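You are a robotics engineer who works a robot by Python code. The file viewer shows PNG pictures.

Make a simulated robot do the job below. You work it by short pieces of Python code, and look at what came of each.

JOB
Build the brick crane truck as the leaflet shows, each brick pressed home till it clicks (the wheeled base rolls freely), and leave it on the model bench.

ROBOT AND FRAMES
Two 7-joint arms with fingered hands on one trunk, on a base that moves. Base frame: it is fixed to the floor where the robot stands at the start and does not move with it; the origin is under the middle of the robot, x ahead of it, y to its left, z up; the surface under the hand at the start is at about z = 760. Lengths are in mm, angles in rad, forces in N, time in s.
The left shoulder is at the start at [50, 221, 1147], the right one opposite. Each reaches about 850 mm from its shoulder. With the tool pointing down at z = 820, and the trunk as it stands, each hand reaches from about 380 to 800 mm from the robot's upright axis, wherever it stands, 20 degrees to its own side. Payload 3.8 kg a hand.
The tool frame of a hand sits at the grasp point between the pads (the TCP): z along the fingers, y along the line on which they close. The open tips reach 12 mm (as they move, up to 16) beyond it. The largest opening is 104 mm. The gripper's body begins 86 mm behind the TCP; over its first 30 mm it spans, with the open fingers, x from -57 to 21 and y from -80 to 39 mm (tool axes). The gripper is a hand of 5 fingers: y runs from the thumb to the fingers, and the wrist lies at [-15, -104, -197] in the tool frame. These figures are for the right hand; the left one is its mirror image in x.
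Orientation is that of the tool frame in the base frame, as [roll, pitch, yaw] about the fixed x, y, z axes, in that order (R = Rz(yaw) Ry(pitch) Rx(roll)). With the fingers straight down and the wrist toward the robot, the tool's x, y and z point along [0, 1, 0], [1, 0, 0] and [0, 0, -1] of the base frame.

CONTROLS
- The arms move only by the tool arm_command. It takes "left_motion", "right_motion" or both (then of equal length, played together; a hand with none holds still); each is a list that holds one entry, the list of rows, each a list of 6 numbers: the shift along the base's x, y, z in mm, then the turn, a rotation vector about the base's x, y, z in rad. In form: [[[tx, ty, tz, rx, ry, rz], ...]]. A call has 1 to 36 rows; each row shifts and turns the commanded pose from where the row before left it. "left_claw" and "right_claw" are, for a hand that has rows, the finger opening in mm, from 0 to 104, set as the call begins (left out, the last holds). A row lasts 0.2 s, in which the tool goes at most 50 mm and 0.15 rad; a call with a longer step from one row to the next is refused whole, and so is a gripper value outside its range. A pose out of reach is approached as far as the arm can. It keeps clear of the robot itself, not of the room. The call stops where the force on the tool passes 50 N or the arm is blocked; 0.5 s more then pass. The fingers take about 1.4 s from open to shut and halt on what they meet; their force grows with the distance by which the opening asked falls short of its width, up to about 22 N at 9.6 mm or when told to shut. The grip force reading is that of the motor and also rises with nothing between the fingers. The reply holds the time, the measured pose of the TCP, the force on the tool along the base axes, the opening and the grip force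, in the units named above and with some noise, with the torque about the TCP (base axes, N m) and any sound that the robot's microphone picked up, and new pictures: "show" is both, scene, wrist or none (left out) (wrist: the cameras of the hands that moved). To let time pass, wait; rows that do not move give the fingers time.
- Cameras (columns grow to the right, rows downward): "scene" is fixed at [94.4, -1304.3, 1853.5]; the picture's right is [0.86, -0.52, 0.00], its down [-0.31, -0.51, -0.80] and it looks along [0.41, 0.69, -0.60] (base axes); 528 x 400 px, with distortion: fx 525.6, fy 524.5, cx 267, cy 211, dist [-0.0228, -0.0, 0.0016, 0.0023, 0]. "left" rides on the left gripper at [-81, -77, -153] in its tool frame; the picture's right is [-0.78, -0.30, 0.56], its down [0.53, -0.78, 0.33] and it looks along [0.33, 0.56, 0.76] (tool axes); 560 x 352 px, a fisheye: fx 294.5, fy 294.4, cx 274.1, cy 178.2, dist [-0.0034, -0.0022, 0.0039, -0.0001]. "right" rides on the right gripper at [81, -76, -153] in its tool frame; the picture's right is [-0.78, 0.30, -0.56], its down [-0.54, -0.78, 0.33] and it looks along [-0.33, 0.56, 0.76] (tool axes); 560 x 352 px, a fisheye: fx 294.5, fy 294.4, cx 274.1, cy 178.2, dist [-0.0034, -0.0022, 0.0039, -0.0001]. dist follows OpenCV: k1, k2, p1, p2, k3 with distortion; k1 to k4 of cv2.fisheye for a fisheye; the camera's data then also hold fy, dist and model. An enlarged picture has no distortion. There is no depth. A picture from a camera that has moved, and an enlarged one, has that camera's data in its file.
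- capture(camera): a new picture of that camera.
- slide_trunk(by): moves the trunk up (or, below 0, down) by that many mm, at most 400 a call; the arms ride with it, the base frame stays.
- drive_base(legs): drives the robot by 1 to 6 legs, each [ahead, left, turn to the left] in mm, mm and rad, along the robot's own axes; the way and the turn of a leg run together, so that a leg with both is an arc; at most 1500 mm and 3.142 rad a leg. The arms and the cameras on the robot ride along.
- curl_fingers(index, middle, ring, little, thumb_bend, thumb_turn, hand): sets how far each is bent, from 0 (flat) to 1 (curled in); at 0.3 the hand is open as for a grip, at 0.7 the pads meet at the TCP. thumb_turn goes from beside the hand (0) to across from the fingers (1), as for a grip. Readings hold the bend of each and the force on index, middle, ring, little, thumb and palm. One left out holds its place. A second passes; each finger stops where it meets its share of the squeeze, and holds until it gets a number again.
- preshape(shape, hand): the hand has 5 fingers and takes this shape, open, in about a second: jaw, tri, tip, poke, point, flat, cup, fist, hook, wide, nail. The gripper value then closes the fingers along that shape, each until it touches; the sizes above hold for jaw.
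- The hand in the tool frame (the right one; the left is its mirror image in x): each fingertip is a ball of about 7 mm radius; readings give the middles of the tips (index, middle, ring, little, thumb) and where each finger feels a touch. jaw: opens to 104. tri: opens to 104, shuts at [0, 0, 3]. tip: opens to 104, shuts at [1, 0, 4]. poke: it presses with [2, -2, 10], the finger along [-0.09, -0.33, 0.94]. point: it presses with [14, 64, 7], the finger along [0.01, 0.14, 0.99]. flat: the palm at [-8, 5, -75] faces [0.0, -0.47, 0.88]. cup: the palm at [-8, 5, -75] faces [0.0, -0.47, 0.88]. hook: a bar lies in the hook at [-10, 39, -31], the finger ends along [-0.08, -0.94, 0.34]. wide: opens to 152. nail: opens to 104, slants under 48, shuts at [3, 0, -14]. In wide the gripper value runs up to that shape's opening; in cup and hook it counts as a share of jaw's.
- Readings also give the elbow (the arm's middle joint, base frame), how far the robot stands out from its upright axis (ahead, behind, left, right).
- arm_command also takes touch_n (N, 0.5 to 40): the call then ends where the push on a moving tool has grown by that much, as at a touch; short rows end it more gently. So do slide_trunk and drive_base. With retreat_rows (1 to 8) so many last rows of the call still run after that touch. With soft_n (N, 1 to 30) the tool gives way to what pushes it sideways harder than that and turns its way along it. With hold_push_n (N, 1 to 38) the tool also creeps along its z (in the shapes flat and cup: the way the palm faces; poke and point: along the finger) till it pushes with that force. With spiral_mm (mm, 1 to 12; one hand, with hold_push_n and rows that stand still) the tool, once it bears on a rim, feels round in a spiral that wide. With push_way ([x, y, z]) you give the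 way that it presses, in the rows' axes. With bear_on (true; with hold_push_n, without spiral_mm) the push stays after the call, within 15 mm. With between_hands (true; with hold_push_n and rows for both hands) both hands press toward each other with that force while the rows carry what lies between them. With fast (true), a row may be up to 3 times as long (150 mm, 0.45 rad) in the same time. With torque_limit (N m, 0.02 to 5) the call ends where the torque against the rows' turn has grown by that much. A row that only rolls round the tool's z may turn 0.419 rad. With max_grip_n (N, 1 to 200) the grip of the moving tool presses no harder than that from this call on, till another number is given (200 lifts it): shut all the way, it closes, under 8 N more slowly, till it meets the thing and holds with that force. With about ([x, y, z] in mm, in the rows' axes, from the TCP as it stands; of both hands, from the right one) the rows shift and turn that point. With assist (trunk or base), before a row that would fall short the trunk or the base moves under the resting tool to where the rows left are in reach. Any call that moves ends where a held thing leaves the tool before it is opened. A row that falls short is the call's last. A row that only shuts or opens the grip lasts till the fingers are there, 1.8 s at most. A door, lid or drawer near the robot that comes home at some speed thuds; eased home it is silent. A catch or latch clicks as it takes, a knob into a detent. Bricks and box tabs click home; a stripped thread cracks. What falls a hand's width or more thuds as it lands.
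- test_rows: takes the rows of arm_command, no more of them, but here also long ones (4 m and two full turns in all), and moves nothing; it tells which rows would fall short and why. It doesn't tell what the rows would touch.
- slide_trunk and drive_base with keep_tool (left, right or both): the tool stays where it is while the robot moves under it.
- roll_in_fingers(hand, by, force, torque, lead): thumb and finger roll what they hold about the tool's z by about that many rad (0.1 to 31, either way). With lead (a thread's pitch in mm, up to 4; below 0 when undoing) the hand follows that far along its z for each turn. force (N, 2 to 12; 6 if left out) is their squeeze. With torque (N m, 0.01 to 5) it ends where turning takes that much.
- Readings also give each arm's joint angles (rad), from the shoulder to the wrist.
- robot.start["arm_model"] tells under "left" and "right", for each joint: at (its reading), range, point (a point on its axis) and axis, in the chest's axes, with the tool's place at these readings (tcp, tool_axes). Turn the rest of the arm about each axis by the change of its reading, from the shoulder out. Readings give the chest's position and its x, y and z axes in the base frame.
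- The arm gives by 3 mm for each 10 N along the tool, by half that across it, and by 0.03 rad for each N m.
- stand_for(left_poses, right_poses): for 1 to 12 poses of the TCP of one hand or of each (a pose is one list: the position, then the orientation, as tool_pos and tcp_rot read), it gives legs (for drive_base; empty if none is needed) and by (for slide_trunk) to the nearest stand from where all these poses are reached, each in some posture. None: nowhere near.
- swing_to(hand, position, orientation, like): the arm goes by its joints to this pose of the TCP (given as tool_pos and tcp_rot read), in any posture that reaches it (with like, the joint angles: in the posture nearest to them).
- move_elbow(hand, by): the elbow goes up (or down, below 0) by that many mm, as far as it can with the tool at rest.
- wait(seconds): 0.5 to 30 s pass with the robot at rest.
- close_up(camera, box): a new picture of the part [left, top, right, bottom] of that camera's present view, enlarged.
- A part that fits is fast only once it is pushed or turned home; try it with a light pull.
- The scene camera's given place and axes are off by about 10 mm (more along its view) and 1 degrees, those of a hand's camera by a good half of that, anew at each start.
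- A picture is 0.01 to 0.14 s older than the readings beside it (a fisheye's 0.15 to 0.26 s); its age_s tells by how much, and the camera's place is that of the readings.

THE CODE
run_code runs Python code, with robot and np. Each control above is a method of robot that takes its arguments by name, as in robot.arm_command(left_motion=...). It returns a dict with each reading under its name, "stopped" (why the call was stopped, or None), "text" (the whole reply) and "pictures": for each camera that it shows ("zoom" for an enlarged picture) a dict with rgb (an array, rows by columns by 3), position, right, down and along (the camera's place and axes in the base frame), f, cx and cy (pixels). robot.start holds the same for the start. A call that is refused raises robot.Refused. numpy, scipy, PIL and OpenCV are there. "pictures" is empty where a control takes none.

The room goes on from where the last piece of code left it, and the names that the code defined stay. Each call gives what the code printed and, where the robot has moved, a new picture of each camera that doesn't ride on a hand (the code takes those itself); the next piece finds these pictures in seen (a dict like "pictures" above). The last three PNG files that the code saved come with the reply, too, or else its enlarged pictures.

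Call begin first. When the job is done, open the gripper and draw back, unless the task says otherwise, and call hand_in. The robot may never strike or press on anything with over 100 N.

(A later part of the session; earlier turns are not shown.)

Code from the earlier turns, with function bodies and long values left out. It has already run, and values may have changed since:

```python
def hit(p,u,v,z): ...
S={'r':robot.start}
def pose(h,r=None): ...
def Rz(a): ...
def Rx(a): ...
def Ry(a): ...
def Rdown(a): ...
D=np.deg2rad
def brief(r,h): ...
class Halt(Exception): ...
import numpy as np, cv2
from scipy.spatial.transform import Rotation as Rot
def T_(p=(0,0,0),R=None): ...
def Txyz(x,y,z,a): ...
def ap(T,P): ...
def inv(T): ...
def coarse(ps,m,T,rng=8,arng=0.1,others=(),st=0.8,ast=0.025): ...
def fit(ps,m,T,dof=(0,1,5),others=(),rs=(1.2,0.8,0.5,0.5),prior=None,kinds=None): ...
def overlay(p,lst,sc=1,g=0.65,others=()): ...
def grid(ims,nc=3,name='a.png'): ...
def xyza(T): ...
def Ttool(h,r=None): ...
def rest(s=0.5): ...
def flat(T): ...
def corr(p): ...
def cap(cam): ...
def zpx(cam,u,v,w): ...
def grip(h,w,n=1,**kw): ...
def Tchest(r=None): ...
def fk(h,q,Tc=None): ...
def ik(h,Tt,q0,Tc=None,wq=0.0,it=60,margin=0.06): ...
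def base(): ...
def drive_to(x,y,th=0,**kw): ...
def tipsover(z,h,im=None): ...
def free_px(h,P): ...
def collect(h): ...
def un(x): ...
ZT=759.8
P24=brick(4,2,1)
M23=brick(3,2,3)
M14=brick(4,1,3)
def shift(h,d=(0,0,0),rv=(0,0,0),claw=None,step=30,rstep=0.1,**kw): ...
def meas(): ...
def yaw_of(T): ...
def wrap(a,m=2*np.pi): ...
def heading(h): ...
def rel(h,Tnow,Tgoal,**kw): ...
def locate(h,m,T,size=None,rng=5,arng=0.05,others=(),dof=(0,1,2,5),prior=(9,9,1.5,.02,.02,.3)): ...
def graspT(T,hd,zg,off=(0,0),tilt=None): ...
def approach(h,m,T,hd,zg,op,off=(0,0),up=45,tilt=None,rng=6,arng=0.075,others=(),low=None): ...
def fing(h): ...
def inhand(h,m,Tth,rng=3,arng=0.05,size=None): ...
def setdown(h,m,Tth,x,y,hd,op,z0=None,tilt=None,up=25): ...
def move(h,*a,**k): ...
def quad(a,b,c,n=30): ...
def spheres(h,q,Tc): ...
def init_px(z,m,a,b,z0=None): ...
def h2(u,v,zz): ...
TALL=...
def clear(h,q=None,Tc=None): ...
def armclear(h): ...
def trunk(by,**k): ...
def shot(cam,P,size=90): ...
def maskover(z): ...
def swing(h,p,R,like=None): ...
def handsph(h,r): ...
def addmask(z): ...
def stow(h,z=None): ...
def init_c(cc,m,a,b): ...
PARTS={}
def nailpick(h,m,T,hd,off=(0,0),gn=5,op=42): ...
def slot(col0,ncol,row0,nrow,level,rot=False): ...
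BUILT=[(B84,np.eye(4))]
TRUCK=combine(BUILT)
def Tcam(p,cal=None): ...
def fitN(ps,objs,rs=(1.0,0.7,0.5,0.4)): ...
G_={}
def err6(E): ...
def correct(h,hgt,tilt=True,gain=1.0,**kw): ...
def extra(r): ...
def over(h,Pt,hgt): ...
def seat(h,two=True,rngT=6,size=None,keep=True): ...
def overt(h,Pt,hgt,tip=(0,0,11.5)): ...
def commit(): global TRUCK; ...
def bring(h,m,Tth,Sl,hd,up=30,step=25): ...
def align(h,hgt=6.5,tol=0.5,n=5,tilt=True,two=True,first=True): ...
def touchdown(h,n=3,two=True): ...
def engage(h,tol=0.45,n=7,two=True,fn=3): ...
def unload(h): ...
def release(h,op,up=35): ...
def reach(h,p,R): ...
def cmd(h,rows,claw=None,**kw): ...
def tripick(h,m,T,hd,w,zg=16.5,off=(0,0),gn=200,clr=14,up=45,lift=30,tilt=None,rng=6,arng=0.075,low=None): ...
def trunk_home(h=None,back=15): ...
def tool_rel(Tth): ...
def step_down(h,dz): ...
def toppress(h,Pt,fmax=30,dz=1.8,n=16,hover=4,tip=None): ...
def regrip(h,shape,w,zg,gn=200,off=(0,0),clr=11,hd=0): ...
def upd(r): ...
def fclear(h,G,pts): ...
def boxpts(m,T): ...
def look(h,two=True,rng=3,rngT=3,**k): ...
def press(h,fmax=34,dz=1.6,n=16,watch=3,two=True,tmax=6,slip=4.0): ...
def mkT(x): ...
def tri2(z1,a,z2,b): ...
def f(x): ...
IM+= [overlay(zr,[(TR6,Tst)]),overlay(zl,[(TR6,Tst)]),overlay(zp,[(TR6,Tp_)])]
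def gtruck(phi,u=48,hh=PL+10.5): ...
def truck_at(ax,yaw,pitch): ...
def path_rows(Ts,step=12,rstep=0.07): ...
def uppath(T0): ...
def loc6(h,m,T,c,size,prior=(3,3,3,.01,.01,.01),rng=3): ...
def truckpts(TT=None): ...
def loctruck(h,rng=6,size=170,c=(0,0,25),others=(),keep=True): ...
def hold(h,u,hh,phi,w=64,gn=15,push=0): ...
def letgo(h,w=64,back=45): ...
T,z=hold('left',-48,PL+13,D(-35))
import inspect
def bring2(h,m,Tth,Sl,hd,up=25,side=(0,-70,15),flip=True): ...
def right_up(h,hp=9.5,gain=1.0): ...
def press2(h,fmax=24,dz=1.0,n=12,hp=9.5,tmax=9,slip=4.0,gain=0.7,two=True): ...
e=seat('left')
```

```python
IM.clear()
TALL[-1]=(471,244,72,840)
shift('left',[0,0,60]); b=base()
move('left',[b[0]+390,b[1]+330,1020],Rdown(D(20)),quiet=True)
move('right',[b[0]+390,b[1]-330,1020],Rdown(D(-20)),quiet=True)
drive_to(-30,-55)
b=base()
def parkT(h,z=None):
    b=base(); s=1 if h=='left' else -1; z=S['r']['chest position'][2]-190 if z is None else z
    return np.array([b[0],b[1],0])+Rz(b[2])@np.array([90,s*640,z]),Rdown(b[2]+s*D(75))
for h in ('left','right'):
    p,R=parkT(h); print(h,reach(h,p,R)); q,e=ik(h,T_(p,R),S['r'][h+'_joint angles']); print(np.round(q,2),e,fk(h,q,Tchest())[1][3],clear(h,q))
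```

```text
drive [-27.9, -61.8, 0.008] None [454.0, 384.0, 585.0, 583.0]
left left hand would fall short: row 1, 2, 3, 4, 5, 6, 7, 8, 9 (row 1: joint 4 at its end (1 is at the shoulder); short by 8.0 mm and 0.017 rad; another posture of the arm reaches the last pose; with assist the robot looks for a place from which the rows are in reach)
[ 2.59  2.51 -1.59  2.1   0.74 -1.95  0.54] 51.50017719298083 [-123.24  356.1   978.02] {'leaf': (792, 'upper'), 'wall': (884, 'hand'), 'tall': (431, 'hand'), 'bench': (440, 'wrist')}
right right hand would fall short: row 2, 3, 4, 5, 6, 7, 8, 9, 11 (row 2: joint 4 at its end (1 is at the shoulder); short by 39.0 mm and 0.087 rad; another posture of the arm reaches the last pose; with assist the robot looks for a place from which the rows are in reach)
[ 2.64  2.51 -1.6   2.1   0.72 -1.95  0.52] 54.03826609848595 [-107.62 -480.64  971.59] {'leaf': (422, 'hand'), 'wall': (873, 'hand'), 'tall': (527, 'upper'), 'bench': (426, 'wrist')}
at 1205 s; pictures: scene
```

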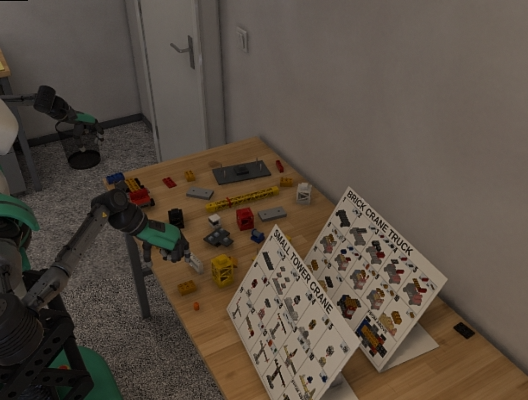

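```python
def arcposes(h,a0,a1,rad=480,z=None,n=4):
    b=base(); s=1 if h=='left' else -1; z=S['r']['chest position'][2]-170 if z is None else z; o=[]
    for a in np.linspace(a0,a1,n):
        p=np.array([b[0],b[1],0])+Rz(b[2])@np.array([30+rad*np.cos(D(a)),s*(221+rad*np.sin(D(a))),z]); o.append(T_(p,Rdown(b[2]+s*D(a*0.8))))
    return o
def rows_through(T0,Ts,step=40,rstep=0.12):
    rows=[]
    for T in Ts:
        d=T[:3,3]-T0[:3,3]; rv=Rot.from_matrix(T[:3,:3]@T0[:3,:3].T).as_rotvec(); n=int(max(1,np.ceil(np.linalg.norm(d)/step),np.ceil(np.linalg.norm(rv)/rstep)))
        rows+=[[float(x) for x in np.r_[d/n,rv/n]]]*n; T0=T
    return rows
def test(h,Ts,**k):
    rows=rows_through(Ttool(h),Ts,**k); t=robot.test_rows(**{h+'_motion':[rows]})['text']; return len(rows),t.split('\n')[0]
rest()
for h in ('left','right'):
    Ts=arcposes(h,25,85); print(h,test(h,Ts)); q=np.array(S['r'][h+'_joint angles'])
    for T in Ts:
        q,e=ik(h,T,q); print(np.round(T[:3,3]),np.round(q,2),round(e),fk(h,q,Tchest())[1][3],clear(h,q))
```

```text
left (19, 'left hand would fall short: row 19 (row 19: joint 1, 2 at its end (1 is at the shoulder); short by 22.0 mm and 0.035 rad; another posture of the arm reaches the last pose; with assist the robot looks for a place from which the rows are in reach)')
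[434. 366. 981.] [ 1.43  1.65 -1.2   2.09  1.16 -1.19  0.87] 0 [  21.07  453.14 1154.68] {'leaf': (715, 'hand'), 'wall': (595, 'hand'), 'tall': (176, 'hand'), 'bench': (295, 'wrist')}
[337. 502. 981.] [ 1.42  2.04 -1.27  2.06  1.26 -1.05  0.79] 0 [ -84.48  432.27 1184.76] {'leaf': (792, 'upper'), 'wall': (698, 'hand'), 'tall': (273, 'hand'), 'bench': (315, 'wrist')}
[200. 596. 981.] [ 1.45  2.39 -1.39  2.03  1.35 -0.95  0.69] 0 [-170.7   378.09 1201.56] {'leaf': (792, 'upper'), 'wall': (831, 'hand'), 'tall': (381, 'hand'), 'bench': (384, 'wrist')}
[ 38. 638. 981.] [ 2.91  2.51 -1.46  1.91  0.56 -1.91 -0.02] 16 [-67.42 356.23 944.43] {'leaf': (792, 'upper'), 'wall': (957, 'hand'), 'tall': (419, 'elbow'), 'bench': (417, 'elbow')}
right (19, 'right hand would fall short: row 18 (row 18: joint 1, 2 at its end (1 is at the shoulder); short by 22.0 mm and 0.035 rad; another posture of the arm reaches the last pose; with assist the robot looks for a place from which the rows are in reach)')
[ 441. -482.  981.] [ 1.2   1.67 -0.98  2.09  1.17 -1.17  0.88] 0 [  28.7  -575.34 1161.58] {'leaf': (149, 'hand'), 'wall': (588, 'hand'), 'tall': (246, 'hand'), 'bench': (295, 'wrist')}
[ 346. -619.  981.] [ 1.18  2.09 -1.12  2.06  1.32 -0.94  0.83] 0 [ -73.99 -550.33 1218.06] {'leaf': (217, 'hand'), 'wall': (688, 'hand'), 'tall': (379, 'hand'), 'bench': (312, 'wrist')}
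[ 210. -716.  981.] [ 1.23  2.43 -1.33  2.03  1.44 -0.8   0.73] 0 [-153.43 -496.21 1245.03] {'leaf': (326, 'hand'), 'wall': (823, 'hand'), 'tall': (489, 'hand'), 'bench': (370, 'wrist')}
[  50. -760.  981.] [ 2.91  2.51 -1.46  1.91  0.56 -1.91 -0.02] 16 [ -60.11 -480.17  944.32] {'leaf': (464, 'hand'), 'wall': (947, 'hand'), 'tall': (525, 'upper'), 'bench': (410, 'elbow')}
at 1205 s; pictures: scene
```

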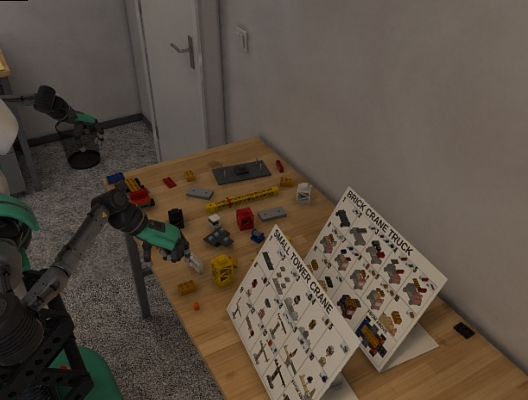

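```python
def through(h,Ts,claw=None,step=40,rstep=0.12,**kw):
    rest(); rows=rows_through(Ttool(h),Ts,step,rstep)
    if len(rows)<=36:
        t=robot.test_rows(**{h+'_motion':[rows]})['text']
        if 'would fall short' in t: raise Halt(t)
    for i in range(0,len(rows),36):
        r=cmd(h,rows[i:i+36],claw,**kw)
        if r['stopped']: print(brief(r,h)); raise Halt(r['stopped'])
    return r
def park(h,a1=74): through(h,arcposes(h,25,a1,rad=490)); print('park',h,pose(h)[0],S['r'][h+'_elbow'],S['r'][h+'_joint angles'])
def unpark(h,a0=74,a1=20): through(h,arcposes(h,a0,a1,rad=470)[1:]); print('unpark',h,pose(h)[0],S['r'][h+'_elbow'],S['r'][h+'_joint angles'])
park('right'); park('left')
CH={}
def recch():
    b=base(); Tb=Txyz(b[0],b[1],0,b[2]); d=S['r']['trunk travel left (down, up)'][0]; CH[round(d)]=inv(Tb)@Tchest()
    print(d,np.round(CH[round(d)][:3,3]),np.rad2deg(np.arcsin(-CH[round(d)][2,0])),S['r']['stands out'],pose('right')[0],S['r']['right_elbow'])
recch()
for k in range(4):
    trunk(-54); recch()
```

```text
park right [ 143.  -748.8  977.7] [-184.5, -469.7, 1238.0] [1.3, 2.546, -1.429, 1.981, 1.464, -0.792, 0.656]
park left [131.8 630.5 980.1] [-197.7, 352.3, 1200.9] [1.487, 2.524, -1.447, 1.972, 1.388, -0.93, 0.613]
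-224.0 [   8.   -1. 1152.] 8.210332284645215 [290.0, 384.0, 754.0, 742.0] [ 143.4 -748.8  977.4] [-177.3, -473.4, 1238.8]
trunk [-170.0, 286.0] [1.6, -60.9, 1092.7] None
-170.0 [  29.    0. 1093.] 12.369059124057845 [290.0, 384.0, 756.0, 744.0] [ 142.7 -751.9  925.7] [-184.9, -468.4, 1102.1]
trunk [-116.0, 340.0] [23.9, -60.4, 1032.7] None
-116.0 [  52.    1. 1033.] 17.22994002319133 [290.0, 384.0, 756.0, 744.0] [ 142.7 -751.9  873.9] [-138.3, -468.3, 920.8]
trunk [-62.0, 394.0] [53.2, -60.3, 967.2] None
-62.0 [ 81.   1. 967.] 23.135768228347732 [307.0, 384.0, 757.0, 743.0] [ 142.5 -750.6  819. ] [-87.1, -469.2, 815.4]
trunk [-8.0, 448.0] [83.4, -60.8, 900.1] None
-8.0 [111.   0. 900.] 29.755540858851184 [351.0, 384.0, 756.0, 744.0] [ 141.5 -750.7  766.1] [-60.9, -468.0, 740.0]
at 1219 s; pictures: scene
```

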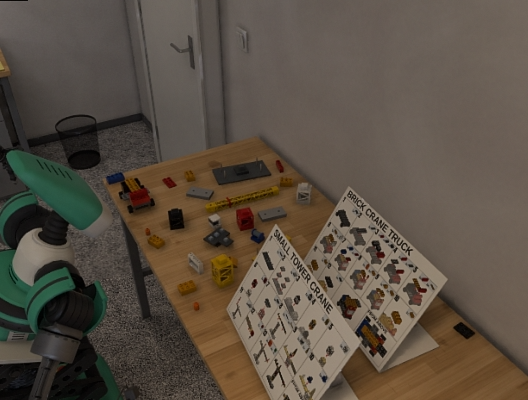

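```python
trunk(108); trunk(108)
def chestAt(bx,by,th,down):
    ks=sorted(CH); d=-224+down
    p=np.array([np.interp(d,ks,[CH[k][i,3] for k in ks]) for i in range(3)]); a=np.interp(d,ks,[np.arcsin(-CH[k][2,0]) for k in ks])
    return Txyz(bx,by,0,th)@T_(p,Ry(a))
def leanG(P,hd,lean=0,pitch=0):
    """fingertip middle at P; lean: about the closing axis (tool z toward tool x); pitch: tool z toward the heading"""
    R=Rdown(hd)@Ry(lean)@Rx(-pitch); return T_(np.array(P)-3.7*R[:,2],R)
print(leanG([0,0,0],0,D(20),D(0))[:3,2],leanG([0,0,0],0,0,D(20))[:3,2])
QS={'left':np.array([1.0,0.2,-1.3,0.6,0.5,-1.2,1.2]),'right':np.array([1.0,0.2,-1.3,0.6,0.5,-1.2,1.2])}
def tryik(h,G,Tc,q0=None):
    q,e=ik(h,G,QS[h] if q0 is None else q0,Tc,it=120); T,p,_=fk(h,q,Tc)
    return q,e,np.linalg.norm(p[5]-p[1]),p[3],clear(h,q,Tc)
P=[1032.5,166.7,ZT+10]
for down in (100,150):
  Tc=chestAt(180,-60,0,down)
  for hd,lean,pitch in [(-16.3,0,0),(-16.3,0,12),(73.7,-30,0),(73.7,-40,0),(73.7,-50,0),(-106.3,30,0),(-106.3,40,0)]:
    G=leanG(P,D(hd),D(lean),D(pitch)); q,e,L,el,c=tryik('left',G,Tc); print(down,hd,lean,pitch,np.round(G[:3,2],2),np.round(q,2),round(e),round(L),np.round(el),c)
```

```text
trunk [-116.0, 340.0] [25.1, -60.7, 1033.4] None
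trunk [-224.0, 232.0] [-19.8, -61.9, 1152.5] None
[ 0.    0.34 -0.94] [ 0.34  0.   -0.94]
100 -16.3 0 0 [ 0.  0. -1.] [ 1.67  0.28 -1.34  0.42  1.45 -0.82 -0.2 ] 57 619 [552. 214. 983.] {'leaf': (442, 'hand'), 'wall': (40, 'hand'), 'tall': (-17, 'hand'), 'bench': (63, 'wrist')}
100 -16.3 0 12 [ 0.2  -0.06 -0.98] [ 1.68  0.14 -1.29  0.09  1.73 -0.64 -0.57] 28 622 [557. 173. 987.] {'leaf': (457, 'hand'), 'wall': (19, 'hand'), 'tall': (-12, 'hand'), 'bench': (54, 'wrist')}
100 73.7 -30 0 [ 0.48 -0.14 -0.87] [ 1.68 -0.06 -1.11  0.09  0.36 -0.96  1.88] 16 622 [554. 119. 992.] {'leaf': (417, 'wrist'), 'wall': (59, 'hand'), 'tall': (-33, 'hand'), 'bench': (57, 'wrist')}
100 73.7 -40 0 [ 0.62 -0.18 -0.77] [ 1.52  0.13 -0.99  0.5   0.15 -1.    2.09] 0 615 [548. 176. 949.] {'leaf': (422, 'wrist'), 'wall': (52, 'hand'), 'tall': (-38, 'hand'), 'bench': (40, 'wrist')}
100 73.7 -50 0 [ 0.74 -0.22 -0.64] [ 1.39  0.24 -0.96  0.75 -0.01 -0.96  2.29] 0 599 [533. 209. 916.] {'leaf': (426, 'wrist'), 'wall': (57, 'hand'), 'tall': (-39, 'hand'), 'bench': (19, 'wrist')}
100 -106.3 30 0 [ 0.48 -0.14 -0.87] [ 1.64  0.35 -1.16  0.39  1.98 -1.23 -2.18] 93 619 [546. 237. 980.] {'leaf': (466, 'hand'), 'wall': (118, 'hand'), 'tall': (-18, 'hand'), 'bench': (69, 'wrist')}
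100 -106.3 40 0 [ 0.62 -0.18 -0.77] [ 1.67  0.24 -1.22  0.13  2.19 -1.19 -2.47] 73 622 [553. 205. 985.] {'leaf': (475, 'hand'), 'wall': (103, 'hand'), 'tall': (-21, 'hand'), 'bench': (55, 'wrist')}
150 -16.3 0 0 [ 0.  0. -1.] [ 1.92  0.11 -1.13  0.09  1.35 -0.96 -0.38] 27 622 [585. 168. 970.] {'leaf': (450, 'hand'), 'wall': (8, 'hand'), 'tall': (0, 'hand'), 'bench': (76, 'wrist')}
150 -16.3 0 12 [ 0.2  -0.06 -0.98] [ 1.74  0.36 -0.98  0.59  1.18 -0.83 -0.19] 0 610 [571. 242. 925.] {'leaf': (464, 'hand'), 'wall': (-1, 'hand'), 'tall': (3, 'hand'), 'bench': (64, 'elbow')}
150 73.7 -30 0 [ 0.48 -0.14 -0.87] [ 1.7   0.17 -0.95  0.64  0.25 -1.3   1.87] 0 607 [579. 188. 912.] {'leaf': (416, 'wrist'), 'wall': (45, 'hand'), 'tall': (-32, 'hand'), 'bench': (52, 'elbow')}
150 73.7 -40 0 [ 0.62 -0.18 -0.77] [ 1.57  0.3  -0.92  0.92  0.16 -1.26  2.04] 0 582 [564. 225. 877.] {'leaf': (422, 'wrist'), 'wall': (52, 'hand'), 'tall': (-38, 'hand'), 'bench': (17, 'elbow')}
150 73.7 -50 0 [ 0.74 -0.22 -0.64] [ 1.46  0.37 -0.89  1.08  0.05 -1.18  2.2 ] 0 563 [547. 246. 851.] {'leaf': (426, 'wrist'), 'wall': (57, 'hand'), 'tall': (-57, 'elbow'), 'bench': (-8, 'elbow')}
150 -106.3 30 0 [ 0.48 -0.14 -0.87] [ 1.9   0.22 -1.15  0.09  1.96 -1.39 -2.25] 67 622 [582. 200. 963.] {'leaf': (480, 'hand'), 'wall': (90, 'hand'), 'tall': (-19, 'hand'), 'bench': (68, 'wrist')}
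150 -106.3 40 0 [ 0.62 -0.18 -0.77] [ 1.82  0.4  -1.23  0.39  2.14 -1.21 -2.28] 45 619 [570. 249. 939.] {'leaf': (488, 'hand'), 'wall': (80, 'hand'), 'tall': (-22, 'hand'), 'bench': (55, 'wrist')}
at 1222 s; pictures: scene
```

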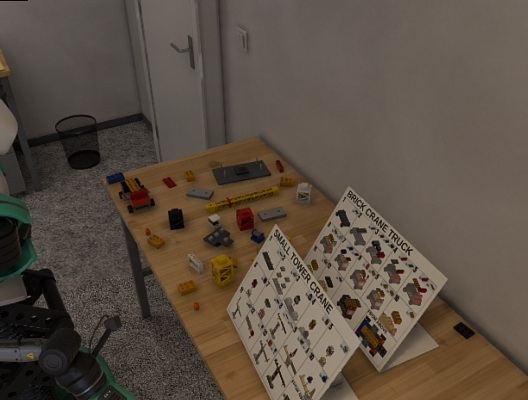

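```python
IM.clear()
unpark('left',a1=10)
upd(robot.preshape(shape='tip',hand='left'))
drive_to(176,-60)
move('left',[860,200,960],Rdown(D(10)),quiet=True); rest(); print(clear('left'),S['r']['left_elbow'],S['r']['left_joint angles'])
z1=shot('left',[1000,130,770],260); z2=shot('left',[910,210,780],300)
IM+= [overlay(z1,[(M14,PARTS['red14far'])]),overlay(z2,[])]
grid(IM,2)
```

```text
unpark left [462.3 246.3 981.8] [97.6, 441.0, 1140.5] [1.552, 1.389, -1.286, 2.142, 1.105, -1.29, 0.937]
drive [172.8, -58.9, 0.005] None [558.0, 374.0, 572.0, 744.0]
{'leaf': (487, 'hand'), 'wall': (162, 'hand'), 'tall': (167, 'hand'), 'bench': (257, 'elbow')} [461.3, 333.1, 1118.3] [1.566, 0.717, -1.306, 1.271, 0.986, -1.199, 0.747]
at 1236 s; pictures: scene, a.png
```

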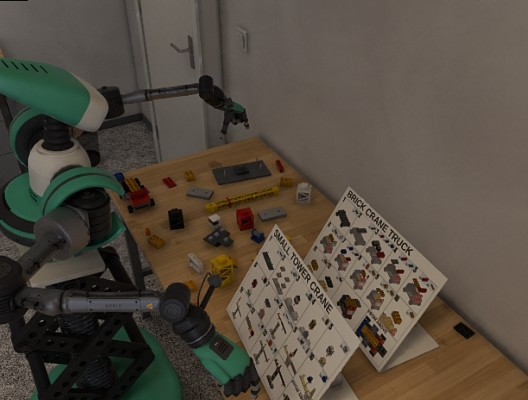

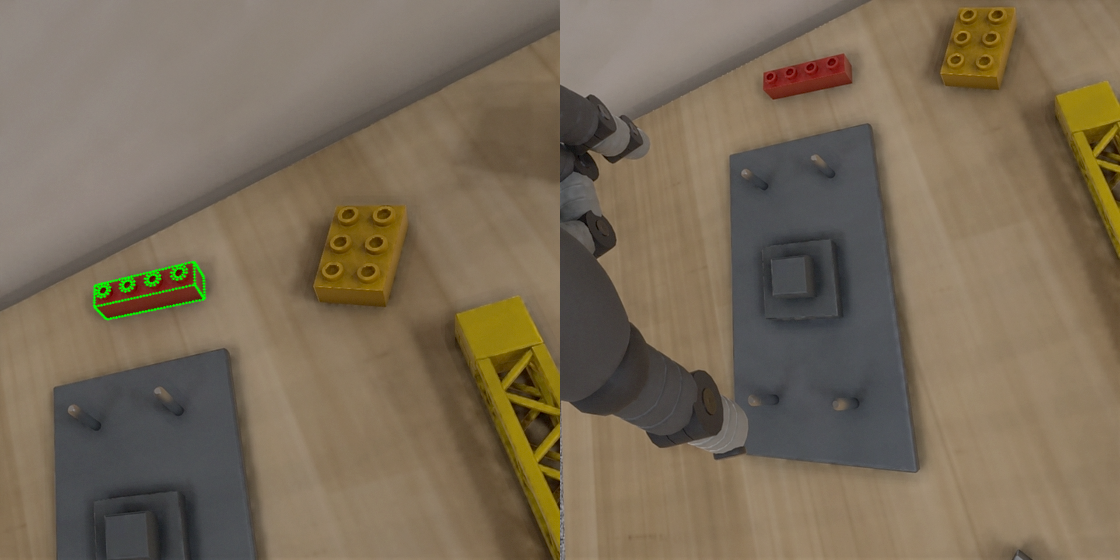

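```python
IM.clear()
print(z1['rgb'].shape)
```

```text
(560, 560, 3)
at 1236 s; pictures: none, as the robot has not moved
```

```python
zc=corr(z1)
PEG=[]
for b_,t_ in [((97,426),(75,410)),((178,412),(162,393))]:
    B=hit(zc,*b_,ZT+7); best=min(np.arange(ZT+7,ZT+90,1.0),key=lambda zz:np.linalg.norm((hit(zc,*t_,zz)-B)[:2])); print(B,best,hit(zc,*t_,best)); PEG.append((B[0],B[1],best+4))
print([hit(zc,*p,ZT+7) for p in [(55,387),(227,349)]])
print('wall',[hit(zc,*p,ZT) for p in [(20,303),(250,187),(500,62)]])
print('boom',[hit(zc,*p,ZT+35) for p in [(458,314),(520,297),(545,345),(478,360)]])
T=init_px(z1,M23,(350,271),(365,215)); T,_=coarse([z1],M23,T,rng=5,arng=0.1); T,i=fit([z1],M23,T,dof=(0,1,2,5),rs=(1.5,1,0.7,0.5),prior=(9,9,1.5,.02,.02,.3)); print(xyza(T),i['inl'],i['nvis']); PARTS['yelF']=T
T14,_=coarse([z1],M14,PARTS['red14far'],rng=4,arng=0.05); T14,i=fit([z1],M14,T14,dof=(0,1,2,5),rs=(1.5,1,0.7,0.5),prior=(9,9,1.5,.02,.02,.3)); print(xyza(T14),i['inl'],i['nvis']); PARTS['red14far']=T14
pegpts=np.array([[x,y,zz] for x,y,zt in PEG for zz in np.arange(ZT,zt,3)])
grip('left',78)
for lean in (0,-20,-25,-30,-35):
    G=leanG(ap(T14,[0,0,10]),yaw_of(T14)+np.pi,D(lean)); sp=handsph('left',S['r']); C=ap(G,sp[:,:3])
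    print(lean,'peg',fclear('left',G,pegpts)-3,'lowest',np.sort(C[:,2]-sp[:,3]-ZT)[:1],'x max',(C[:,0]+sp[:,3]).max())
    for down in (120,135,150):
        q,e,L,el,c=tryik('left',G,chestAt(*base(),down)); q2,e2,L2,el2,c2=tryik('left',T_([0,0,45])@G,chestAt(*base(),down)); print('    ',down,round(e),round(L),np.round(el),'hover',round(e2),round(L2))
IM.append(overlay(z1,[(M23,T),(M14,T14)])); grid(IM,1)
```

```text
[961.74 221.97 766.8 ] 796.8 [962.12 221.82 796.8 ]
[950.71 173.48 766.8 ] 795.8 [951.53 172.23 795.8 ]
[array([998.79, 242.53, 766.8 ]), array([975.33, 136.55, 766.8 ])]
wall [array([1079.19,  256.38,  759.8 ]), array([1075.12,   89.51,  759.8 ]), array([1071.28,  -41.22,  759.8 ])]
boom [array([932.81,  41.2 , 794.8 ]), array([929.86,  19.66, 794.8 ]), array([906.82,  22.11, 794.8 ]), array([910.32,  44.01, 794.8 ])]
len 31.697554064201068
(994.01 58.45 759.64 | r0.00 p0.00 yaw -34.74) 271 291
(1032.59 166.47 759.16 | r0.00 p0.00 yaw -106.17) 208 243
0 peg 39.52563008925677 lowest [1.16] x max 1057.926084020047
     120 88 619 [559. 155. 974.] hover 82 618
     135 71 617 [567. 167. 958.] hover 83 622
     150 76 622 [572. 111. 972.] hover 70 623
-20 peg 19.304493133700568 lowest [1.12] x max 1053.0448718385296
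     120 37 622 [557. 117. 986.] hover 33 619
     135 28 619 [567. 158. 953.] hover 26 619
     150 19 617 [575. 166. 938.] hover 22 622
-25 peg 14.48514727801798 lowest [1.09] x max 1053.0726288867852
     120 25 622 [557. 120. 982.] hover 20 619
     135 15 619 [566. 159. 950.] hover 15 622
     150 7 622 [573. 115. 966.] hover 7 622
-30 peg 9.67913370881874 lowest [1.06] x max 1053.09848783819
     120 11 619 [557. 161. 957.] hover 13 621
     135 2 623 [566. 133. 962.] hover 0 622
     150 0 616 [573. 170. 925.] hover 0 615
-35 peg 5.279089444372556 lowest [1.02] x max 1053.1222518905097
     120 0 622 [557. 150. 957.] hover 0 617
     135 0 612 [562. 182. 924.] hover 0 609
     150 0 602 [567. 198. 901.] hover 0 601
at 1240 s; pictures: scene, a.png
```

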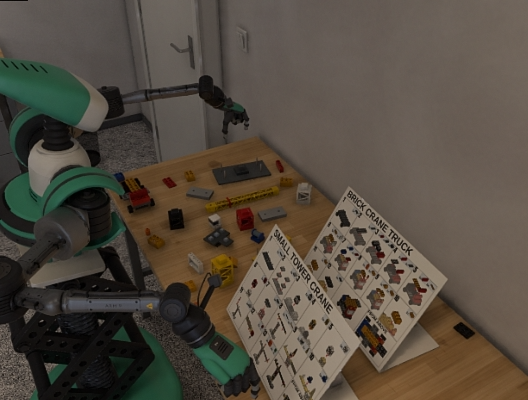

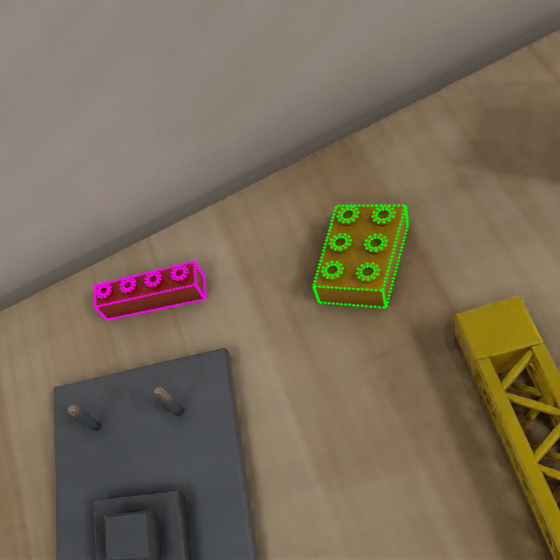

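```python
IM.clear()
TALL[6]=(900,230,80,800)
drive_to(185,base()[1],base()[2])
def stretch_x(h,G,z,Lmax=603):
    """farthest x up to G's at height z with this orientation"""
    T,p,_=fk(h,S['r'][h+'_joint angles'],Tchest()); sh=p[1]; w=ap(inv(T),p[5]); W=ap(G,w); W[2]+=z-G[2,3]
    dx2=Lmax**2-(W[1]-sh[1])**2-(W[2]-sh[2])**2; x=sh[0]+np.sqrt(max(dx2,0))
    return min(G[0,3],G[0,3]+x-W[0])
def far_down(h,G,down,up=60,st=37,Lmax=603,minclear=45):
    d0=S['r']['trunk travel left (down, up)'][0]+224; n=int(np.ceil((down-d0)/st)); st=(down-d0)/n
    z=G[2,3]+up+(down-d0)
    move(h,[stretch_x(h,G,z,Lmax),G[1,3],z],G[:3,:3],quiet=True); rest(); print(pose(h)[0],S['r'][h+'_elbow'],armclear(h))
    for k in range(n):
        trunk(-st); rest(); z-=st; print('  ',pose(h)[0],S['r'][h+'_elbow'],round(armclear(h)))
        move(h,[stretch_x(h,G,z,Lmax),G[1,3],z],G[:3,:3],quiet=True,step=20); rest(); print('  ',pose(h)[0],S['r'][h+'_elbow'],round(armclear(h)))
        if armclear(h)<minclear: raise Halt('arm low')
G=leanG(ap(T14,[0,0,10.3]),yaw_of(T14)+np.pi,D(-28))
far_down('left',G,148,up=60,Lmax=606)
print(clear('left'))
T14,i,z=locate('left',M14,T14,size=150,rng=8); print(xyza(T14),i['inl'],i['nvis']); IM.append(overlay(z,[(M14,T14)])); grid(IM,1)
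```

```text
drive [183.2, -58.8, 0.01] None [751.0, 364.0, 464.0, 744.0]
[970.8 165.3 979.9] [526.1, 198.6, 1125.6] 215.0846828796399
trunk [-187.0, 270.0] [209.5, -60.2, 1111.5] None
   [970.2 165.6 942.8] [532.0, 183.3, 1028.1] 118
   [981.1 167.4 944.7] [536.3, 171.1, 1047.7] 137
trunk [-150.0, 307.0] [227.6, -59.0, 1070.7] None
   [981.3 167.4 906.8] [543.0, 155.3, 968.4] 63
   [996.9 166.2 906.2] [549.4, 143.6, 997.3] 84
trunk [-113.0, 343.0] [243.9, -59.8, 1030.1] None
   [995.7 167.1 868.8] [560.0, 136.5, 926.2] 19
   [1013.7  167.   869.8] [565.6, 139.9, 955.0] 46
trunk [-76.0, 380.0] [262.8, -58.8, 983.8] None
   [1013.9  167.2  833.7] [578.5, 132.0, 885.1] -11
   [1031.8  164.8  833.2] [585.6, 133.5, 917.2] 10
Traceback (most recent call last):
  File "code134", line 18, in <module>
    far_down('left',G,148,up=60,Lmax=606)
    ~~~~~~~~^^^^^^^^^^^^^^^^^^^^^^^^^^^^^
  File "code134", line 16, in far_down
    if armclear(h)<minclear: raise Halt('arm low')
                             ^^^^^^^^^^^^^^^^^^^^^
Halt: arm low
at 1258 s; pictures: scene
```

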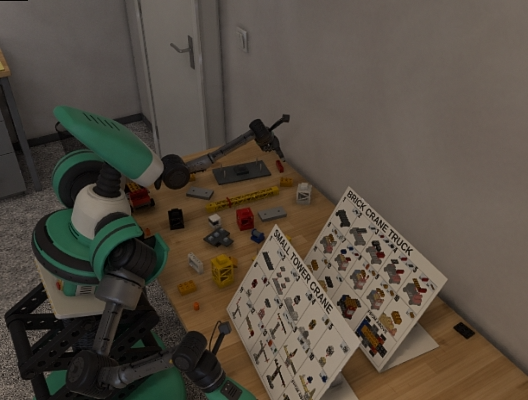

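```python
IM.clear()
r=upd(robot.move_elbow(hand='left',by=50.)); print(r['stopped'],r['left_elbow'],r['left_joint angles'],extra(r),armclear('left'),pose('left')[0])
T14,i,z=locate('left',M14,T14,size=150,rng=8); print(xyza(T14),i['inl'],i['nvis']); IM.append(overlay(z,[(M14,T14)]))
zs=shot('scene',[548,100,820],420); IM.append(overlay(zs,[])); grid(IM,2)
```

```text
None [585.4, 197.5, 956.9] [1.868, 0.202, -1.19, 0.651, 0.517, -1.379, 1.871] ['stops so far: 1'] 62.589455748929964 [1031.8  167.3  832.7]
(1032.55 166.16 760.27 | r0.00 p0.00 yaw -106.31) 154 165
at 1260 s; pictures: scene, a.png
```

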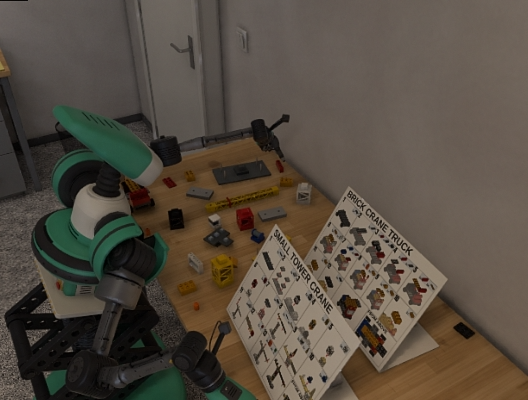

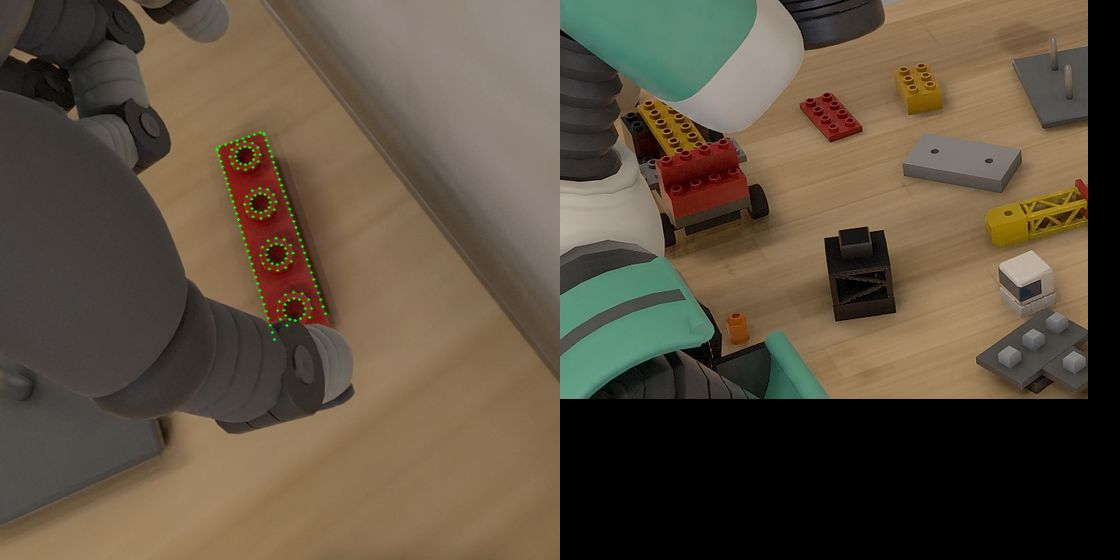

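```python
IM.clear()
def leanpick_down(h,m,T,Gf,z,steps=(25,0),size=None):
    for up in steps:
        G=Gf(T); r=rel(h,z['Tt'],T_([0,0,up])@G,touch_n=3,step=10)
        if r['stopped']: print(brief(r,h)); raise Halt('touched')
        rest(); print('elbow',S['r'][h+'_elbow'],round(armclear(h)))
        T,i,z=locate(h,m,T,size=size,rng=3,arng=0.025); print(xyza(T),i['inl'],i['nvis'],'off',Gf(T)[:3,3]-z['Tt'][:3,3])
    IM.append(overlay(z,[(m,T)])); return T,z
def Gf(T):
    G=leanG(ap(T,[0,0,10.3]),yaw_of(T14y)+np.pi,D(-28)); return T_(G[:3,1]*1.0)@G
T14y=T14.copy()
T14,z=leanpick_down('left',M14,T14,Gf,z,size=130); grid(IM,1)
```

```text
elbow [586.6, 201.1, 944.6] 45
(1031.79 166.83 760.60 | r0.00 p0.00 yaw -106.28) 175 189 off [  0.99  -0.81 -26.97]
elbow [586.0, 205.3, 927.1] 32
(1031.74 167.08 759.30 | r0.00 p0.00 yaw -106.35) 176 204 off [1.56 0.49 1.58]
at 1265 s; pictures: scene, a.png
```

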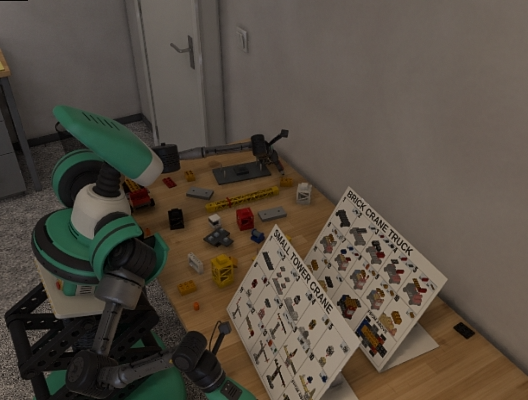

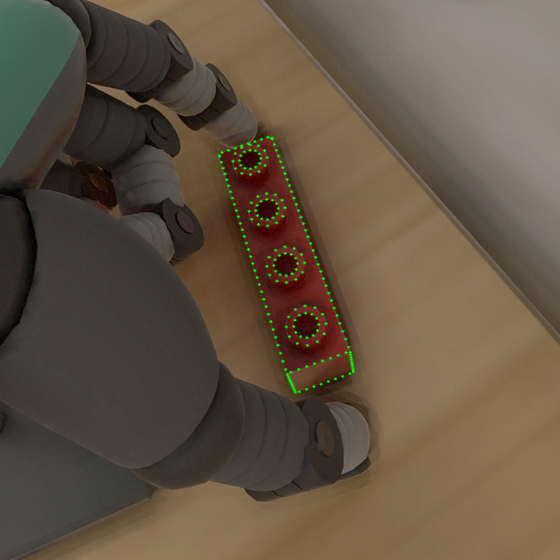

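```python
IM.clear()
for k in range(3):
    d=Gf(T14)[:3,3]-z['Tt'][:3,3]
    if abs(d@z['Tt'][:3,0])<0.9 and abs(d@z['Tt'][:3,2])<1.3: break
    rel(h:='left',z['Tt'],Gf(T14)); rest(); T14,i,z=locate('left',M14,T14,size=130,rng=2,arng=0); print('off',Gf(T14)[:3,3]-z['Tt'][:3,3])
grip('left',0,max_grip_n=14); rest(1.3); print(fing('left'))
shift('left',[0,0,30],step=10); rest(); print(fing('left'))
Tth=inv(z['Tt'])@T14; Tth[1,3]=-1.0
Tth=inhand('left',M14,Tth,rng=4); grid(IM,1)
```

```text
off [-1.23 -0.64 -0.28]
off [-0.61 -0.14  0.23]
open 57.5 grip 14.8 ff [13.1, 0.0, 0.0, 0.0, 13.1, 0.1] tips [[0.1, 33.4, 3.6], [7.4, -2.2, -58.9], [0.0, -39.3, 2.7]] F [0.5, -0.2, 0.5]
open 57.5 grip 13.5 ff [13.0, 0.0, 0.0, 0.0, 13.2, 0.1] tips [[0.1, 33.4, 3.6], [7.4, -2.2, -58.9], [0.0, -39.3, 2.7]] F [-0.6, -0.2, -0.2]
held (1031.79 166.90 788.43 | r-1.26 p0.29 yaw -106.56) | in tool [ 6.16 -1.98 12.76] 160 181 [0.26, 0.158, 0.375, 0.008, 0.005, 0.001]
at 1271 s; pictures: scene, a.png
```

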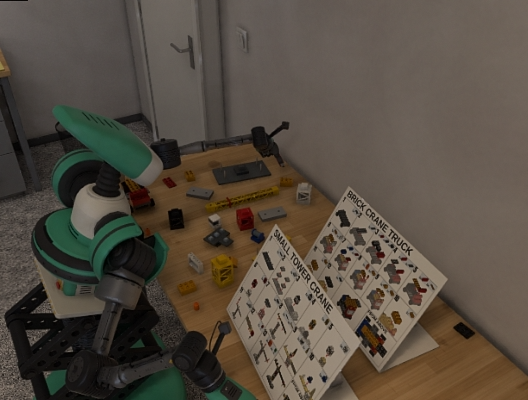

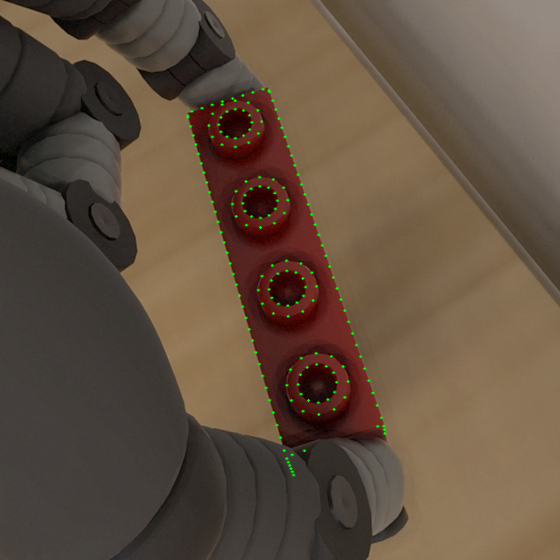

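```python
IM.clear()
shift('left',[0,0,30],step=10)
trunk_home('left',back=18); rest(); print(pose('left')[0],S['r']['left_elbow'],fing('left'))
Tb=Ttool('left')@Tth; dz=wrap(0-heading('left')) if False else None
R=pose('left')[1]; hd=np.arctan2(R[1,1],R[0,1]); print(np.rad2deg(hd))
move('left',[720,330,960],Rz(D(30)-hd)@R,quiet=True,step=30); rest(); print(clear('left'))
Tth=inhand('left',M14,Tth,rng=3)
z=shot('left',[660,230,760],420); zc=corr(z); im=overlay(z,[(P24,PARTS['redpl']),(M23,PARTS['yelB'])]); IM.append(im); grid(IM,2)
```

```text
trunk [-108.0, 348.0] [247.3, -60.1, 1024.7] None
trunk [-153.0, 303.0] [226.5, -60.5, 1077.2] None
trunk [-198.0, 258.0] [207.4, -59.3, 1124.5] None
trunk [-224.0, 232.0] [197.9, -59.3, 1150.8] None
[958.  168.4 984.1] [513.1, 148.0, 1061.1] open 57.5 grip 13.8 ff [13.2, 0.0, 0.0, 0.0, 13.3, 0.1] tips [[0.1, 33.4, 3.6], [7.4, -2.2, -58.9], [-0.3, -38.9, 2.9]] F [-0.1, 0.7, -0.8]
73.79268276418709
{'leaf': (671, 'upper'), 'wall': (326, 'hand'), 'tall': (65, 'elbow'), 'bench': (84, 'elbow')}
held (718.98 326.98 944.93 | r-0.99 p0.27 yaw -150.30) | in tool [ 5.29 -1.28 12.71] 160 178 [0.257, 0.154, 0.372, 0.008, 0.005, 0.001]
at 1284 s; pictures: scene, a.png
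```

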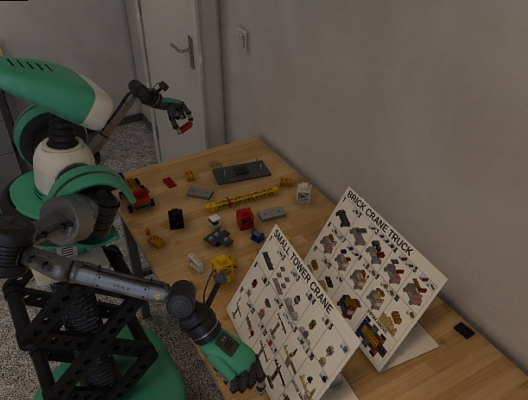

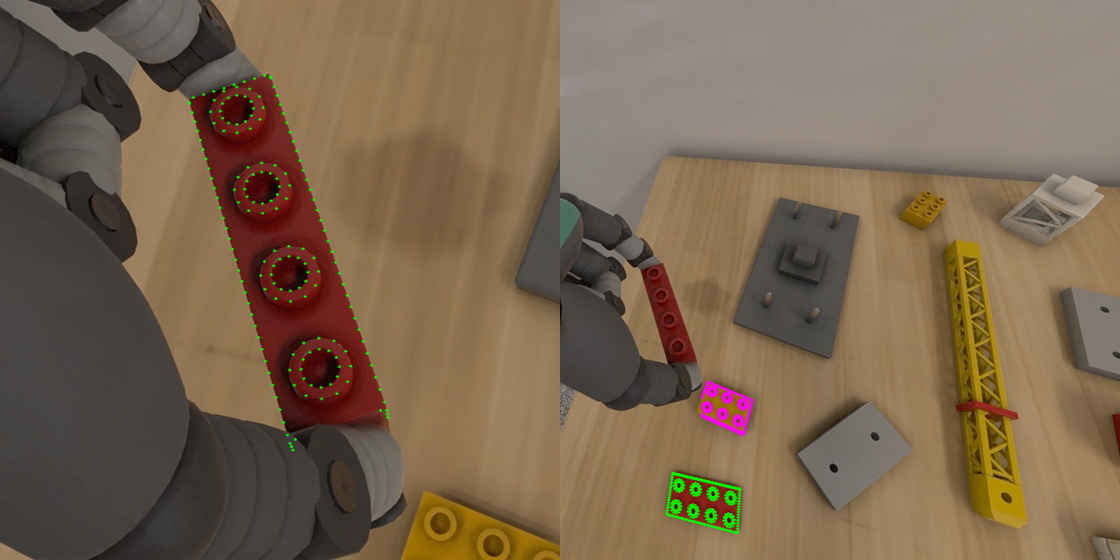

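```python
IM.clear()
GB=np.array([hit(zc,u-560,v,ZT+18) for u,v in [(798,455),(868,403),(912,447),(838,505)]]); print(GB)
r=upd(robot.move_elbow(hand='left',by=200.)); print(r['left_elbow'],r['left_joint angles'])
gbp=np.array([GB[i]+(GB[(i+1)%4]-GB[i])*t for i in range(4) for t in np.linspace(0,1,20)])
TPts=ap(G_['TT'],TRUCK['P'])
for x,y,a in [(600,215,0),(605,215,20),(600,220,-20),(590,225,-30),(585,215,-45)]:
    Tp=Txyz(x,y,ZT,D(a)+np.pi); G=Tp@inv(Tth); print(x,y,a,'truck',round(fclear('left',G,TPts)),'grey',round(fclear('left',G,gbp)),'redpl',round(fclear('left',G,ap(PARTS['redpl'],P24['P']))),reach('left',G[:3,3],G[:3,:3])[:80])
```

```text
[[673.34 215.09 777.8 ]
 [731.3  151.83 777.8 ]
 [701.38 118.92 777.8 ]
 [643.9  182.66 777.8 ]]
[257.7, 453.5, 1122.0] [-0.054, 1.497, 0.185, 1.948, 1.199, -0.846, 1.155]
600 215 0 truck 17 grey 21 redpl 26 every row is in reach
605 215 20 truck 23 grey 28 redpl 25 every row is in reach
600 220 -20 truck 24 grey 15 redpl 26 every row is in reach
590 225 -30 truck 19 grey 22 redpl 26 every row is in reach
585 215 -45 truck 24 grey 18 redpl 29 every row is in reach
at 1288 s; pictures: scene
```

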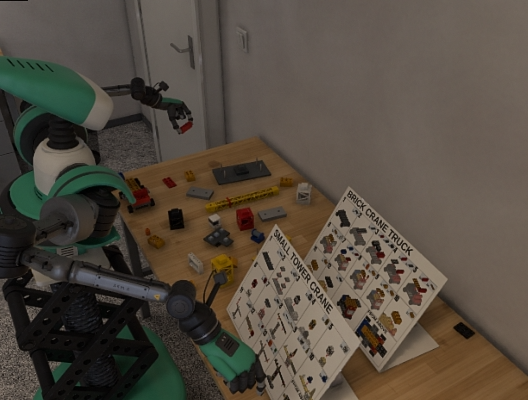

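```python
IM.clear()
def setdownT(h,m,Tth,Tp,op,up=70,back=45):
    G=Tp@inv(Tth)
    move(h,G[:3,3]+[0,0,up+50],G[:3,:3],quiet=True,step=30); rest(); print(S['r'][h+'_elbow'],clear(h))
    if armclear(h)<90: upd(robot.move_elbow(hand=h,by=120.)); print('elbow',S['r'][h+'_elbow'])
    Tth=inhand(h,m,Tth,rng=3); G=Tp@inv(Tth)
    move(h,G[:3,3]+[0,0,up],G[:3,:3],quiet=True,step=25); rest(); print(S['r'][h+'_elbow'],clear(h))
    r=shift(h,G[:3,3]+[0,0,-4]-pose(h)[0],step=5,touch_n=2.5); print(brief(r,h))
    T=flat(Ttool(h)@Tth)
    if T[2,3]>ZT+4: raise Halt('touched too high')
    T[2,3]=ZT
    grip(h,op); shift(h,[0,0,back],step=15); rest()
    T,i,z=locate(h,m,T,rng=4); print(xyza(T),i['inl'],i['nvis']); IM.append(overlay(z,[(m,T)])); return T
PARTS['red14b']=setdownT('left',M14,Tth,Txyz(605,218,ZT,D(15)+np.pi),73)
grid(IM,2)
```

```text
[175.2, 414.6, 1015.8] {'leaf': (612, 'hand'), 'wall': (427, 'hand'), 'tall': (82, 'hand'), 'bench': (182, 'wrist')}
held (605.68 220.75 881.94 | r0.05 p-0.47 yaw -164.39) | in tool [ 4.89 -1.2  12.71] 162 182 [0.245, 0.133, 0.36, 0.007, 0.005, 0.001]
[167.2, 408.7, 1001.9] {'leaf': (602, 'hand'), 'wall': (428, 'hand'), 'tall': (38, 'hand'), 'bench': (131, 'wrist')}
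[left] t=1296.7 p=[605.  221.  772.9] rpy=[3.135, 0.505, 1.827] F=[-0.3, -0.4, 0.7] open=57.1 grip=14.3 STOP:stopped in row 16 (left hand): the force on the tool changed by as much as was asked; the commanded pose now lies on the row's line, as far along as the tool got
(602.53 219.32 758.99 | r0.00 p0.00 yaw -165.16) 158 167
at 1300 s; pictures: scene, a.png
```

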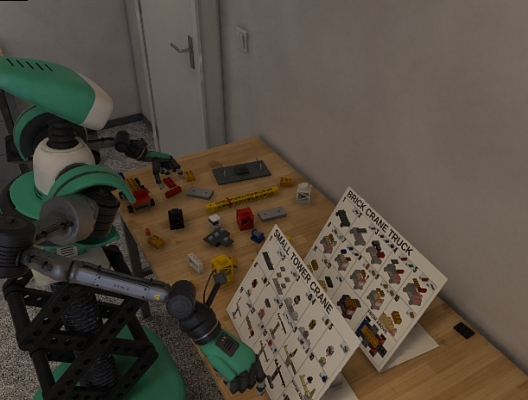

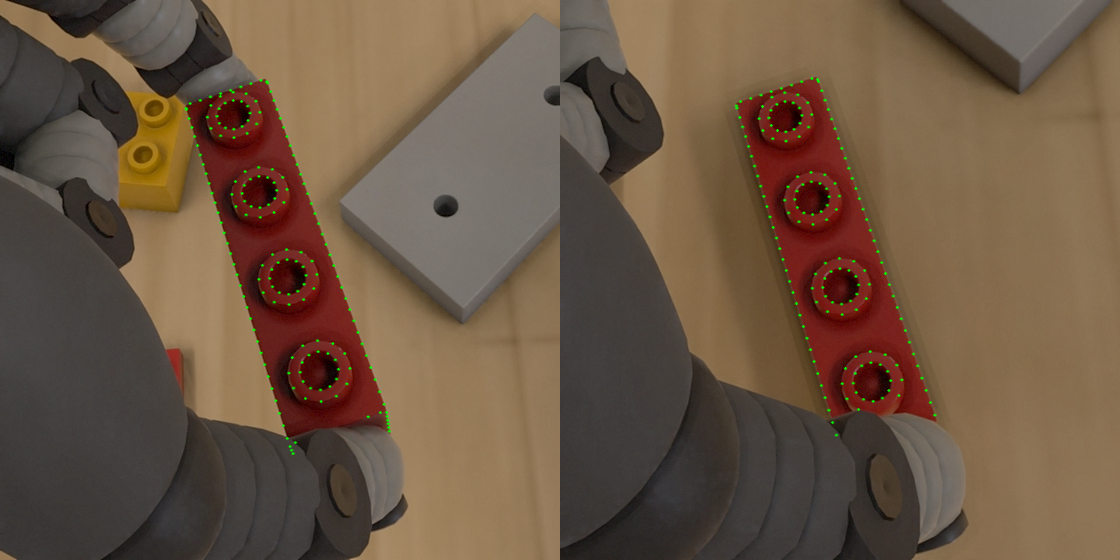

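```python
IM.clear()
shift('left',[0,0,110]); upd(robot.preshape(shape='tri',hand='left')); grip('left',46)
boom=np.array([[x,y+(x-920)*0.02,zz] for x in np.arange(640,934,4) for y in (15,25,35,45) for zz in (ZT+10,ZT+35)])
white=np.array([[995+35*np.cos(a),-52+35*np.sin(a),zz] for a in np.linspace(0,6.28,30) for zz in np.arange(ZT,853,6)])
TF=PARTS['yelF']
for lean in (-15,-20,-25,-30):
    G=leanG(ap(TF,[0,0,10.3]),yaw_of(TF)+np.pi/2,D(lean)); sp=handsph('left',S['r']); C=ap(G,sp[:,:3])
    print(lean,'boom',round(fclear('left',G,boom)),'white',round(fclear('left',G,white)),'peg',round(fclear('left',G,pegpts)),'lowest',np.sort(C[:,2]-sp[:,3]-ZT)[:1])
    for down in (50,75,100,120):
        q,e,L,el,c=tryik('left',G,chestAt(*base(),down)); print('    ',down,round(e),round(L),np.round(el),np.round(q,2))
print(S['r']['left_fingertips'])
```

```text
-15 boom 18 white 32 peg 57 lowest [-0.51]
     50 39 622 [ 524.   82. 1032.] [ 1.54 -0.19 -1.25  0.09  0.52 -0.98  1.59]
     75 23 618 [542. 131. 997.] [ 1.57 -0.03 -1.24  0.44  0.49 -1.15  1.65]
     100 14 622 [ 547.   80. 1003.] [ 1.72 -0.21 -1.12  0.09  0.47 -1.09  1.52]
     120 1 623 [560.  92. 984.] [ 1.76 -0.17 -1.03  0.19  0.39 -1.17  1.51]
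-20 boom 15 white 37 peg 54 lowest [-1.26]
     50 28 622 [ 524.   84. 1029.] [ 1.53 -0.18 -1.28  0.09  0.55 -0.91  1.64]
     75 14 622 [ 536.   83. 1015.] [ 1.62 -0.19 -1.21  0.09  0.52 -0.96  1.6 ]
     100 0 621 [553. 116. 981.] [ 1.63 -0.09 -1.04  0.35  0.36 -1.13  1.61]
     120 0 609 [564. 149. 946.] [ 1.64  0.03 -1.03  0.61  0.36 -1.28  1.63]
-25 boom 12 white 38 peg 51 lowest [-1.97]
     50 15 619 [ 529.  132. 1012.] [ 1.49 -0.02 -1.35  0.39  0.55 -0.94  1.8 ]
     75 0 622 [540. 116. 996.] [ 1.55 -0.09 -1.05  0.31  0.34 -0.98  1.69]
     100 0 607 [550. 157. 953.] [ 1.54  0.05 -1.03  0.64  0.32 -1.17  1.71]
     120 0 595 [559. 175. 927.] [ 1.57  0.12 -1.02  0.79  0.33 -1.27  1.72]
-30 boom 10 white 39 peg 49 lowest [-2.65]
     50 3 623 [ 525.   99. 1020.] [ 1.49 -0.14 -1.08  0.15  0.33 -0.78  1.76]
     75 0 610 [536. 157. 968.] [ 1.45  0.05 -1.04  0.6   0.28 -1.02  1.8 ]
     100 0 595 [545. 181. 936.] [ 1.48  0.13 -1.02  0.79  0.29 -1.15  1.8 ]
     120 0 583 [553. 194. 911.] [ 1.51  0.18 -1.    0.91  0.29 -1.24  1.79]
[[-8.1, 30.5, 4.2], [9.2, 28.9, 4.5], [25.9, -6.6, -55.0], [36.0, -8.3, -62.4], [-0.1, -29.8, 3.1]]
at 1304 s; pictures: scene
```

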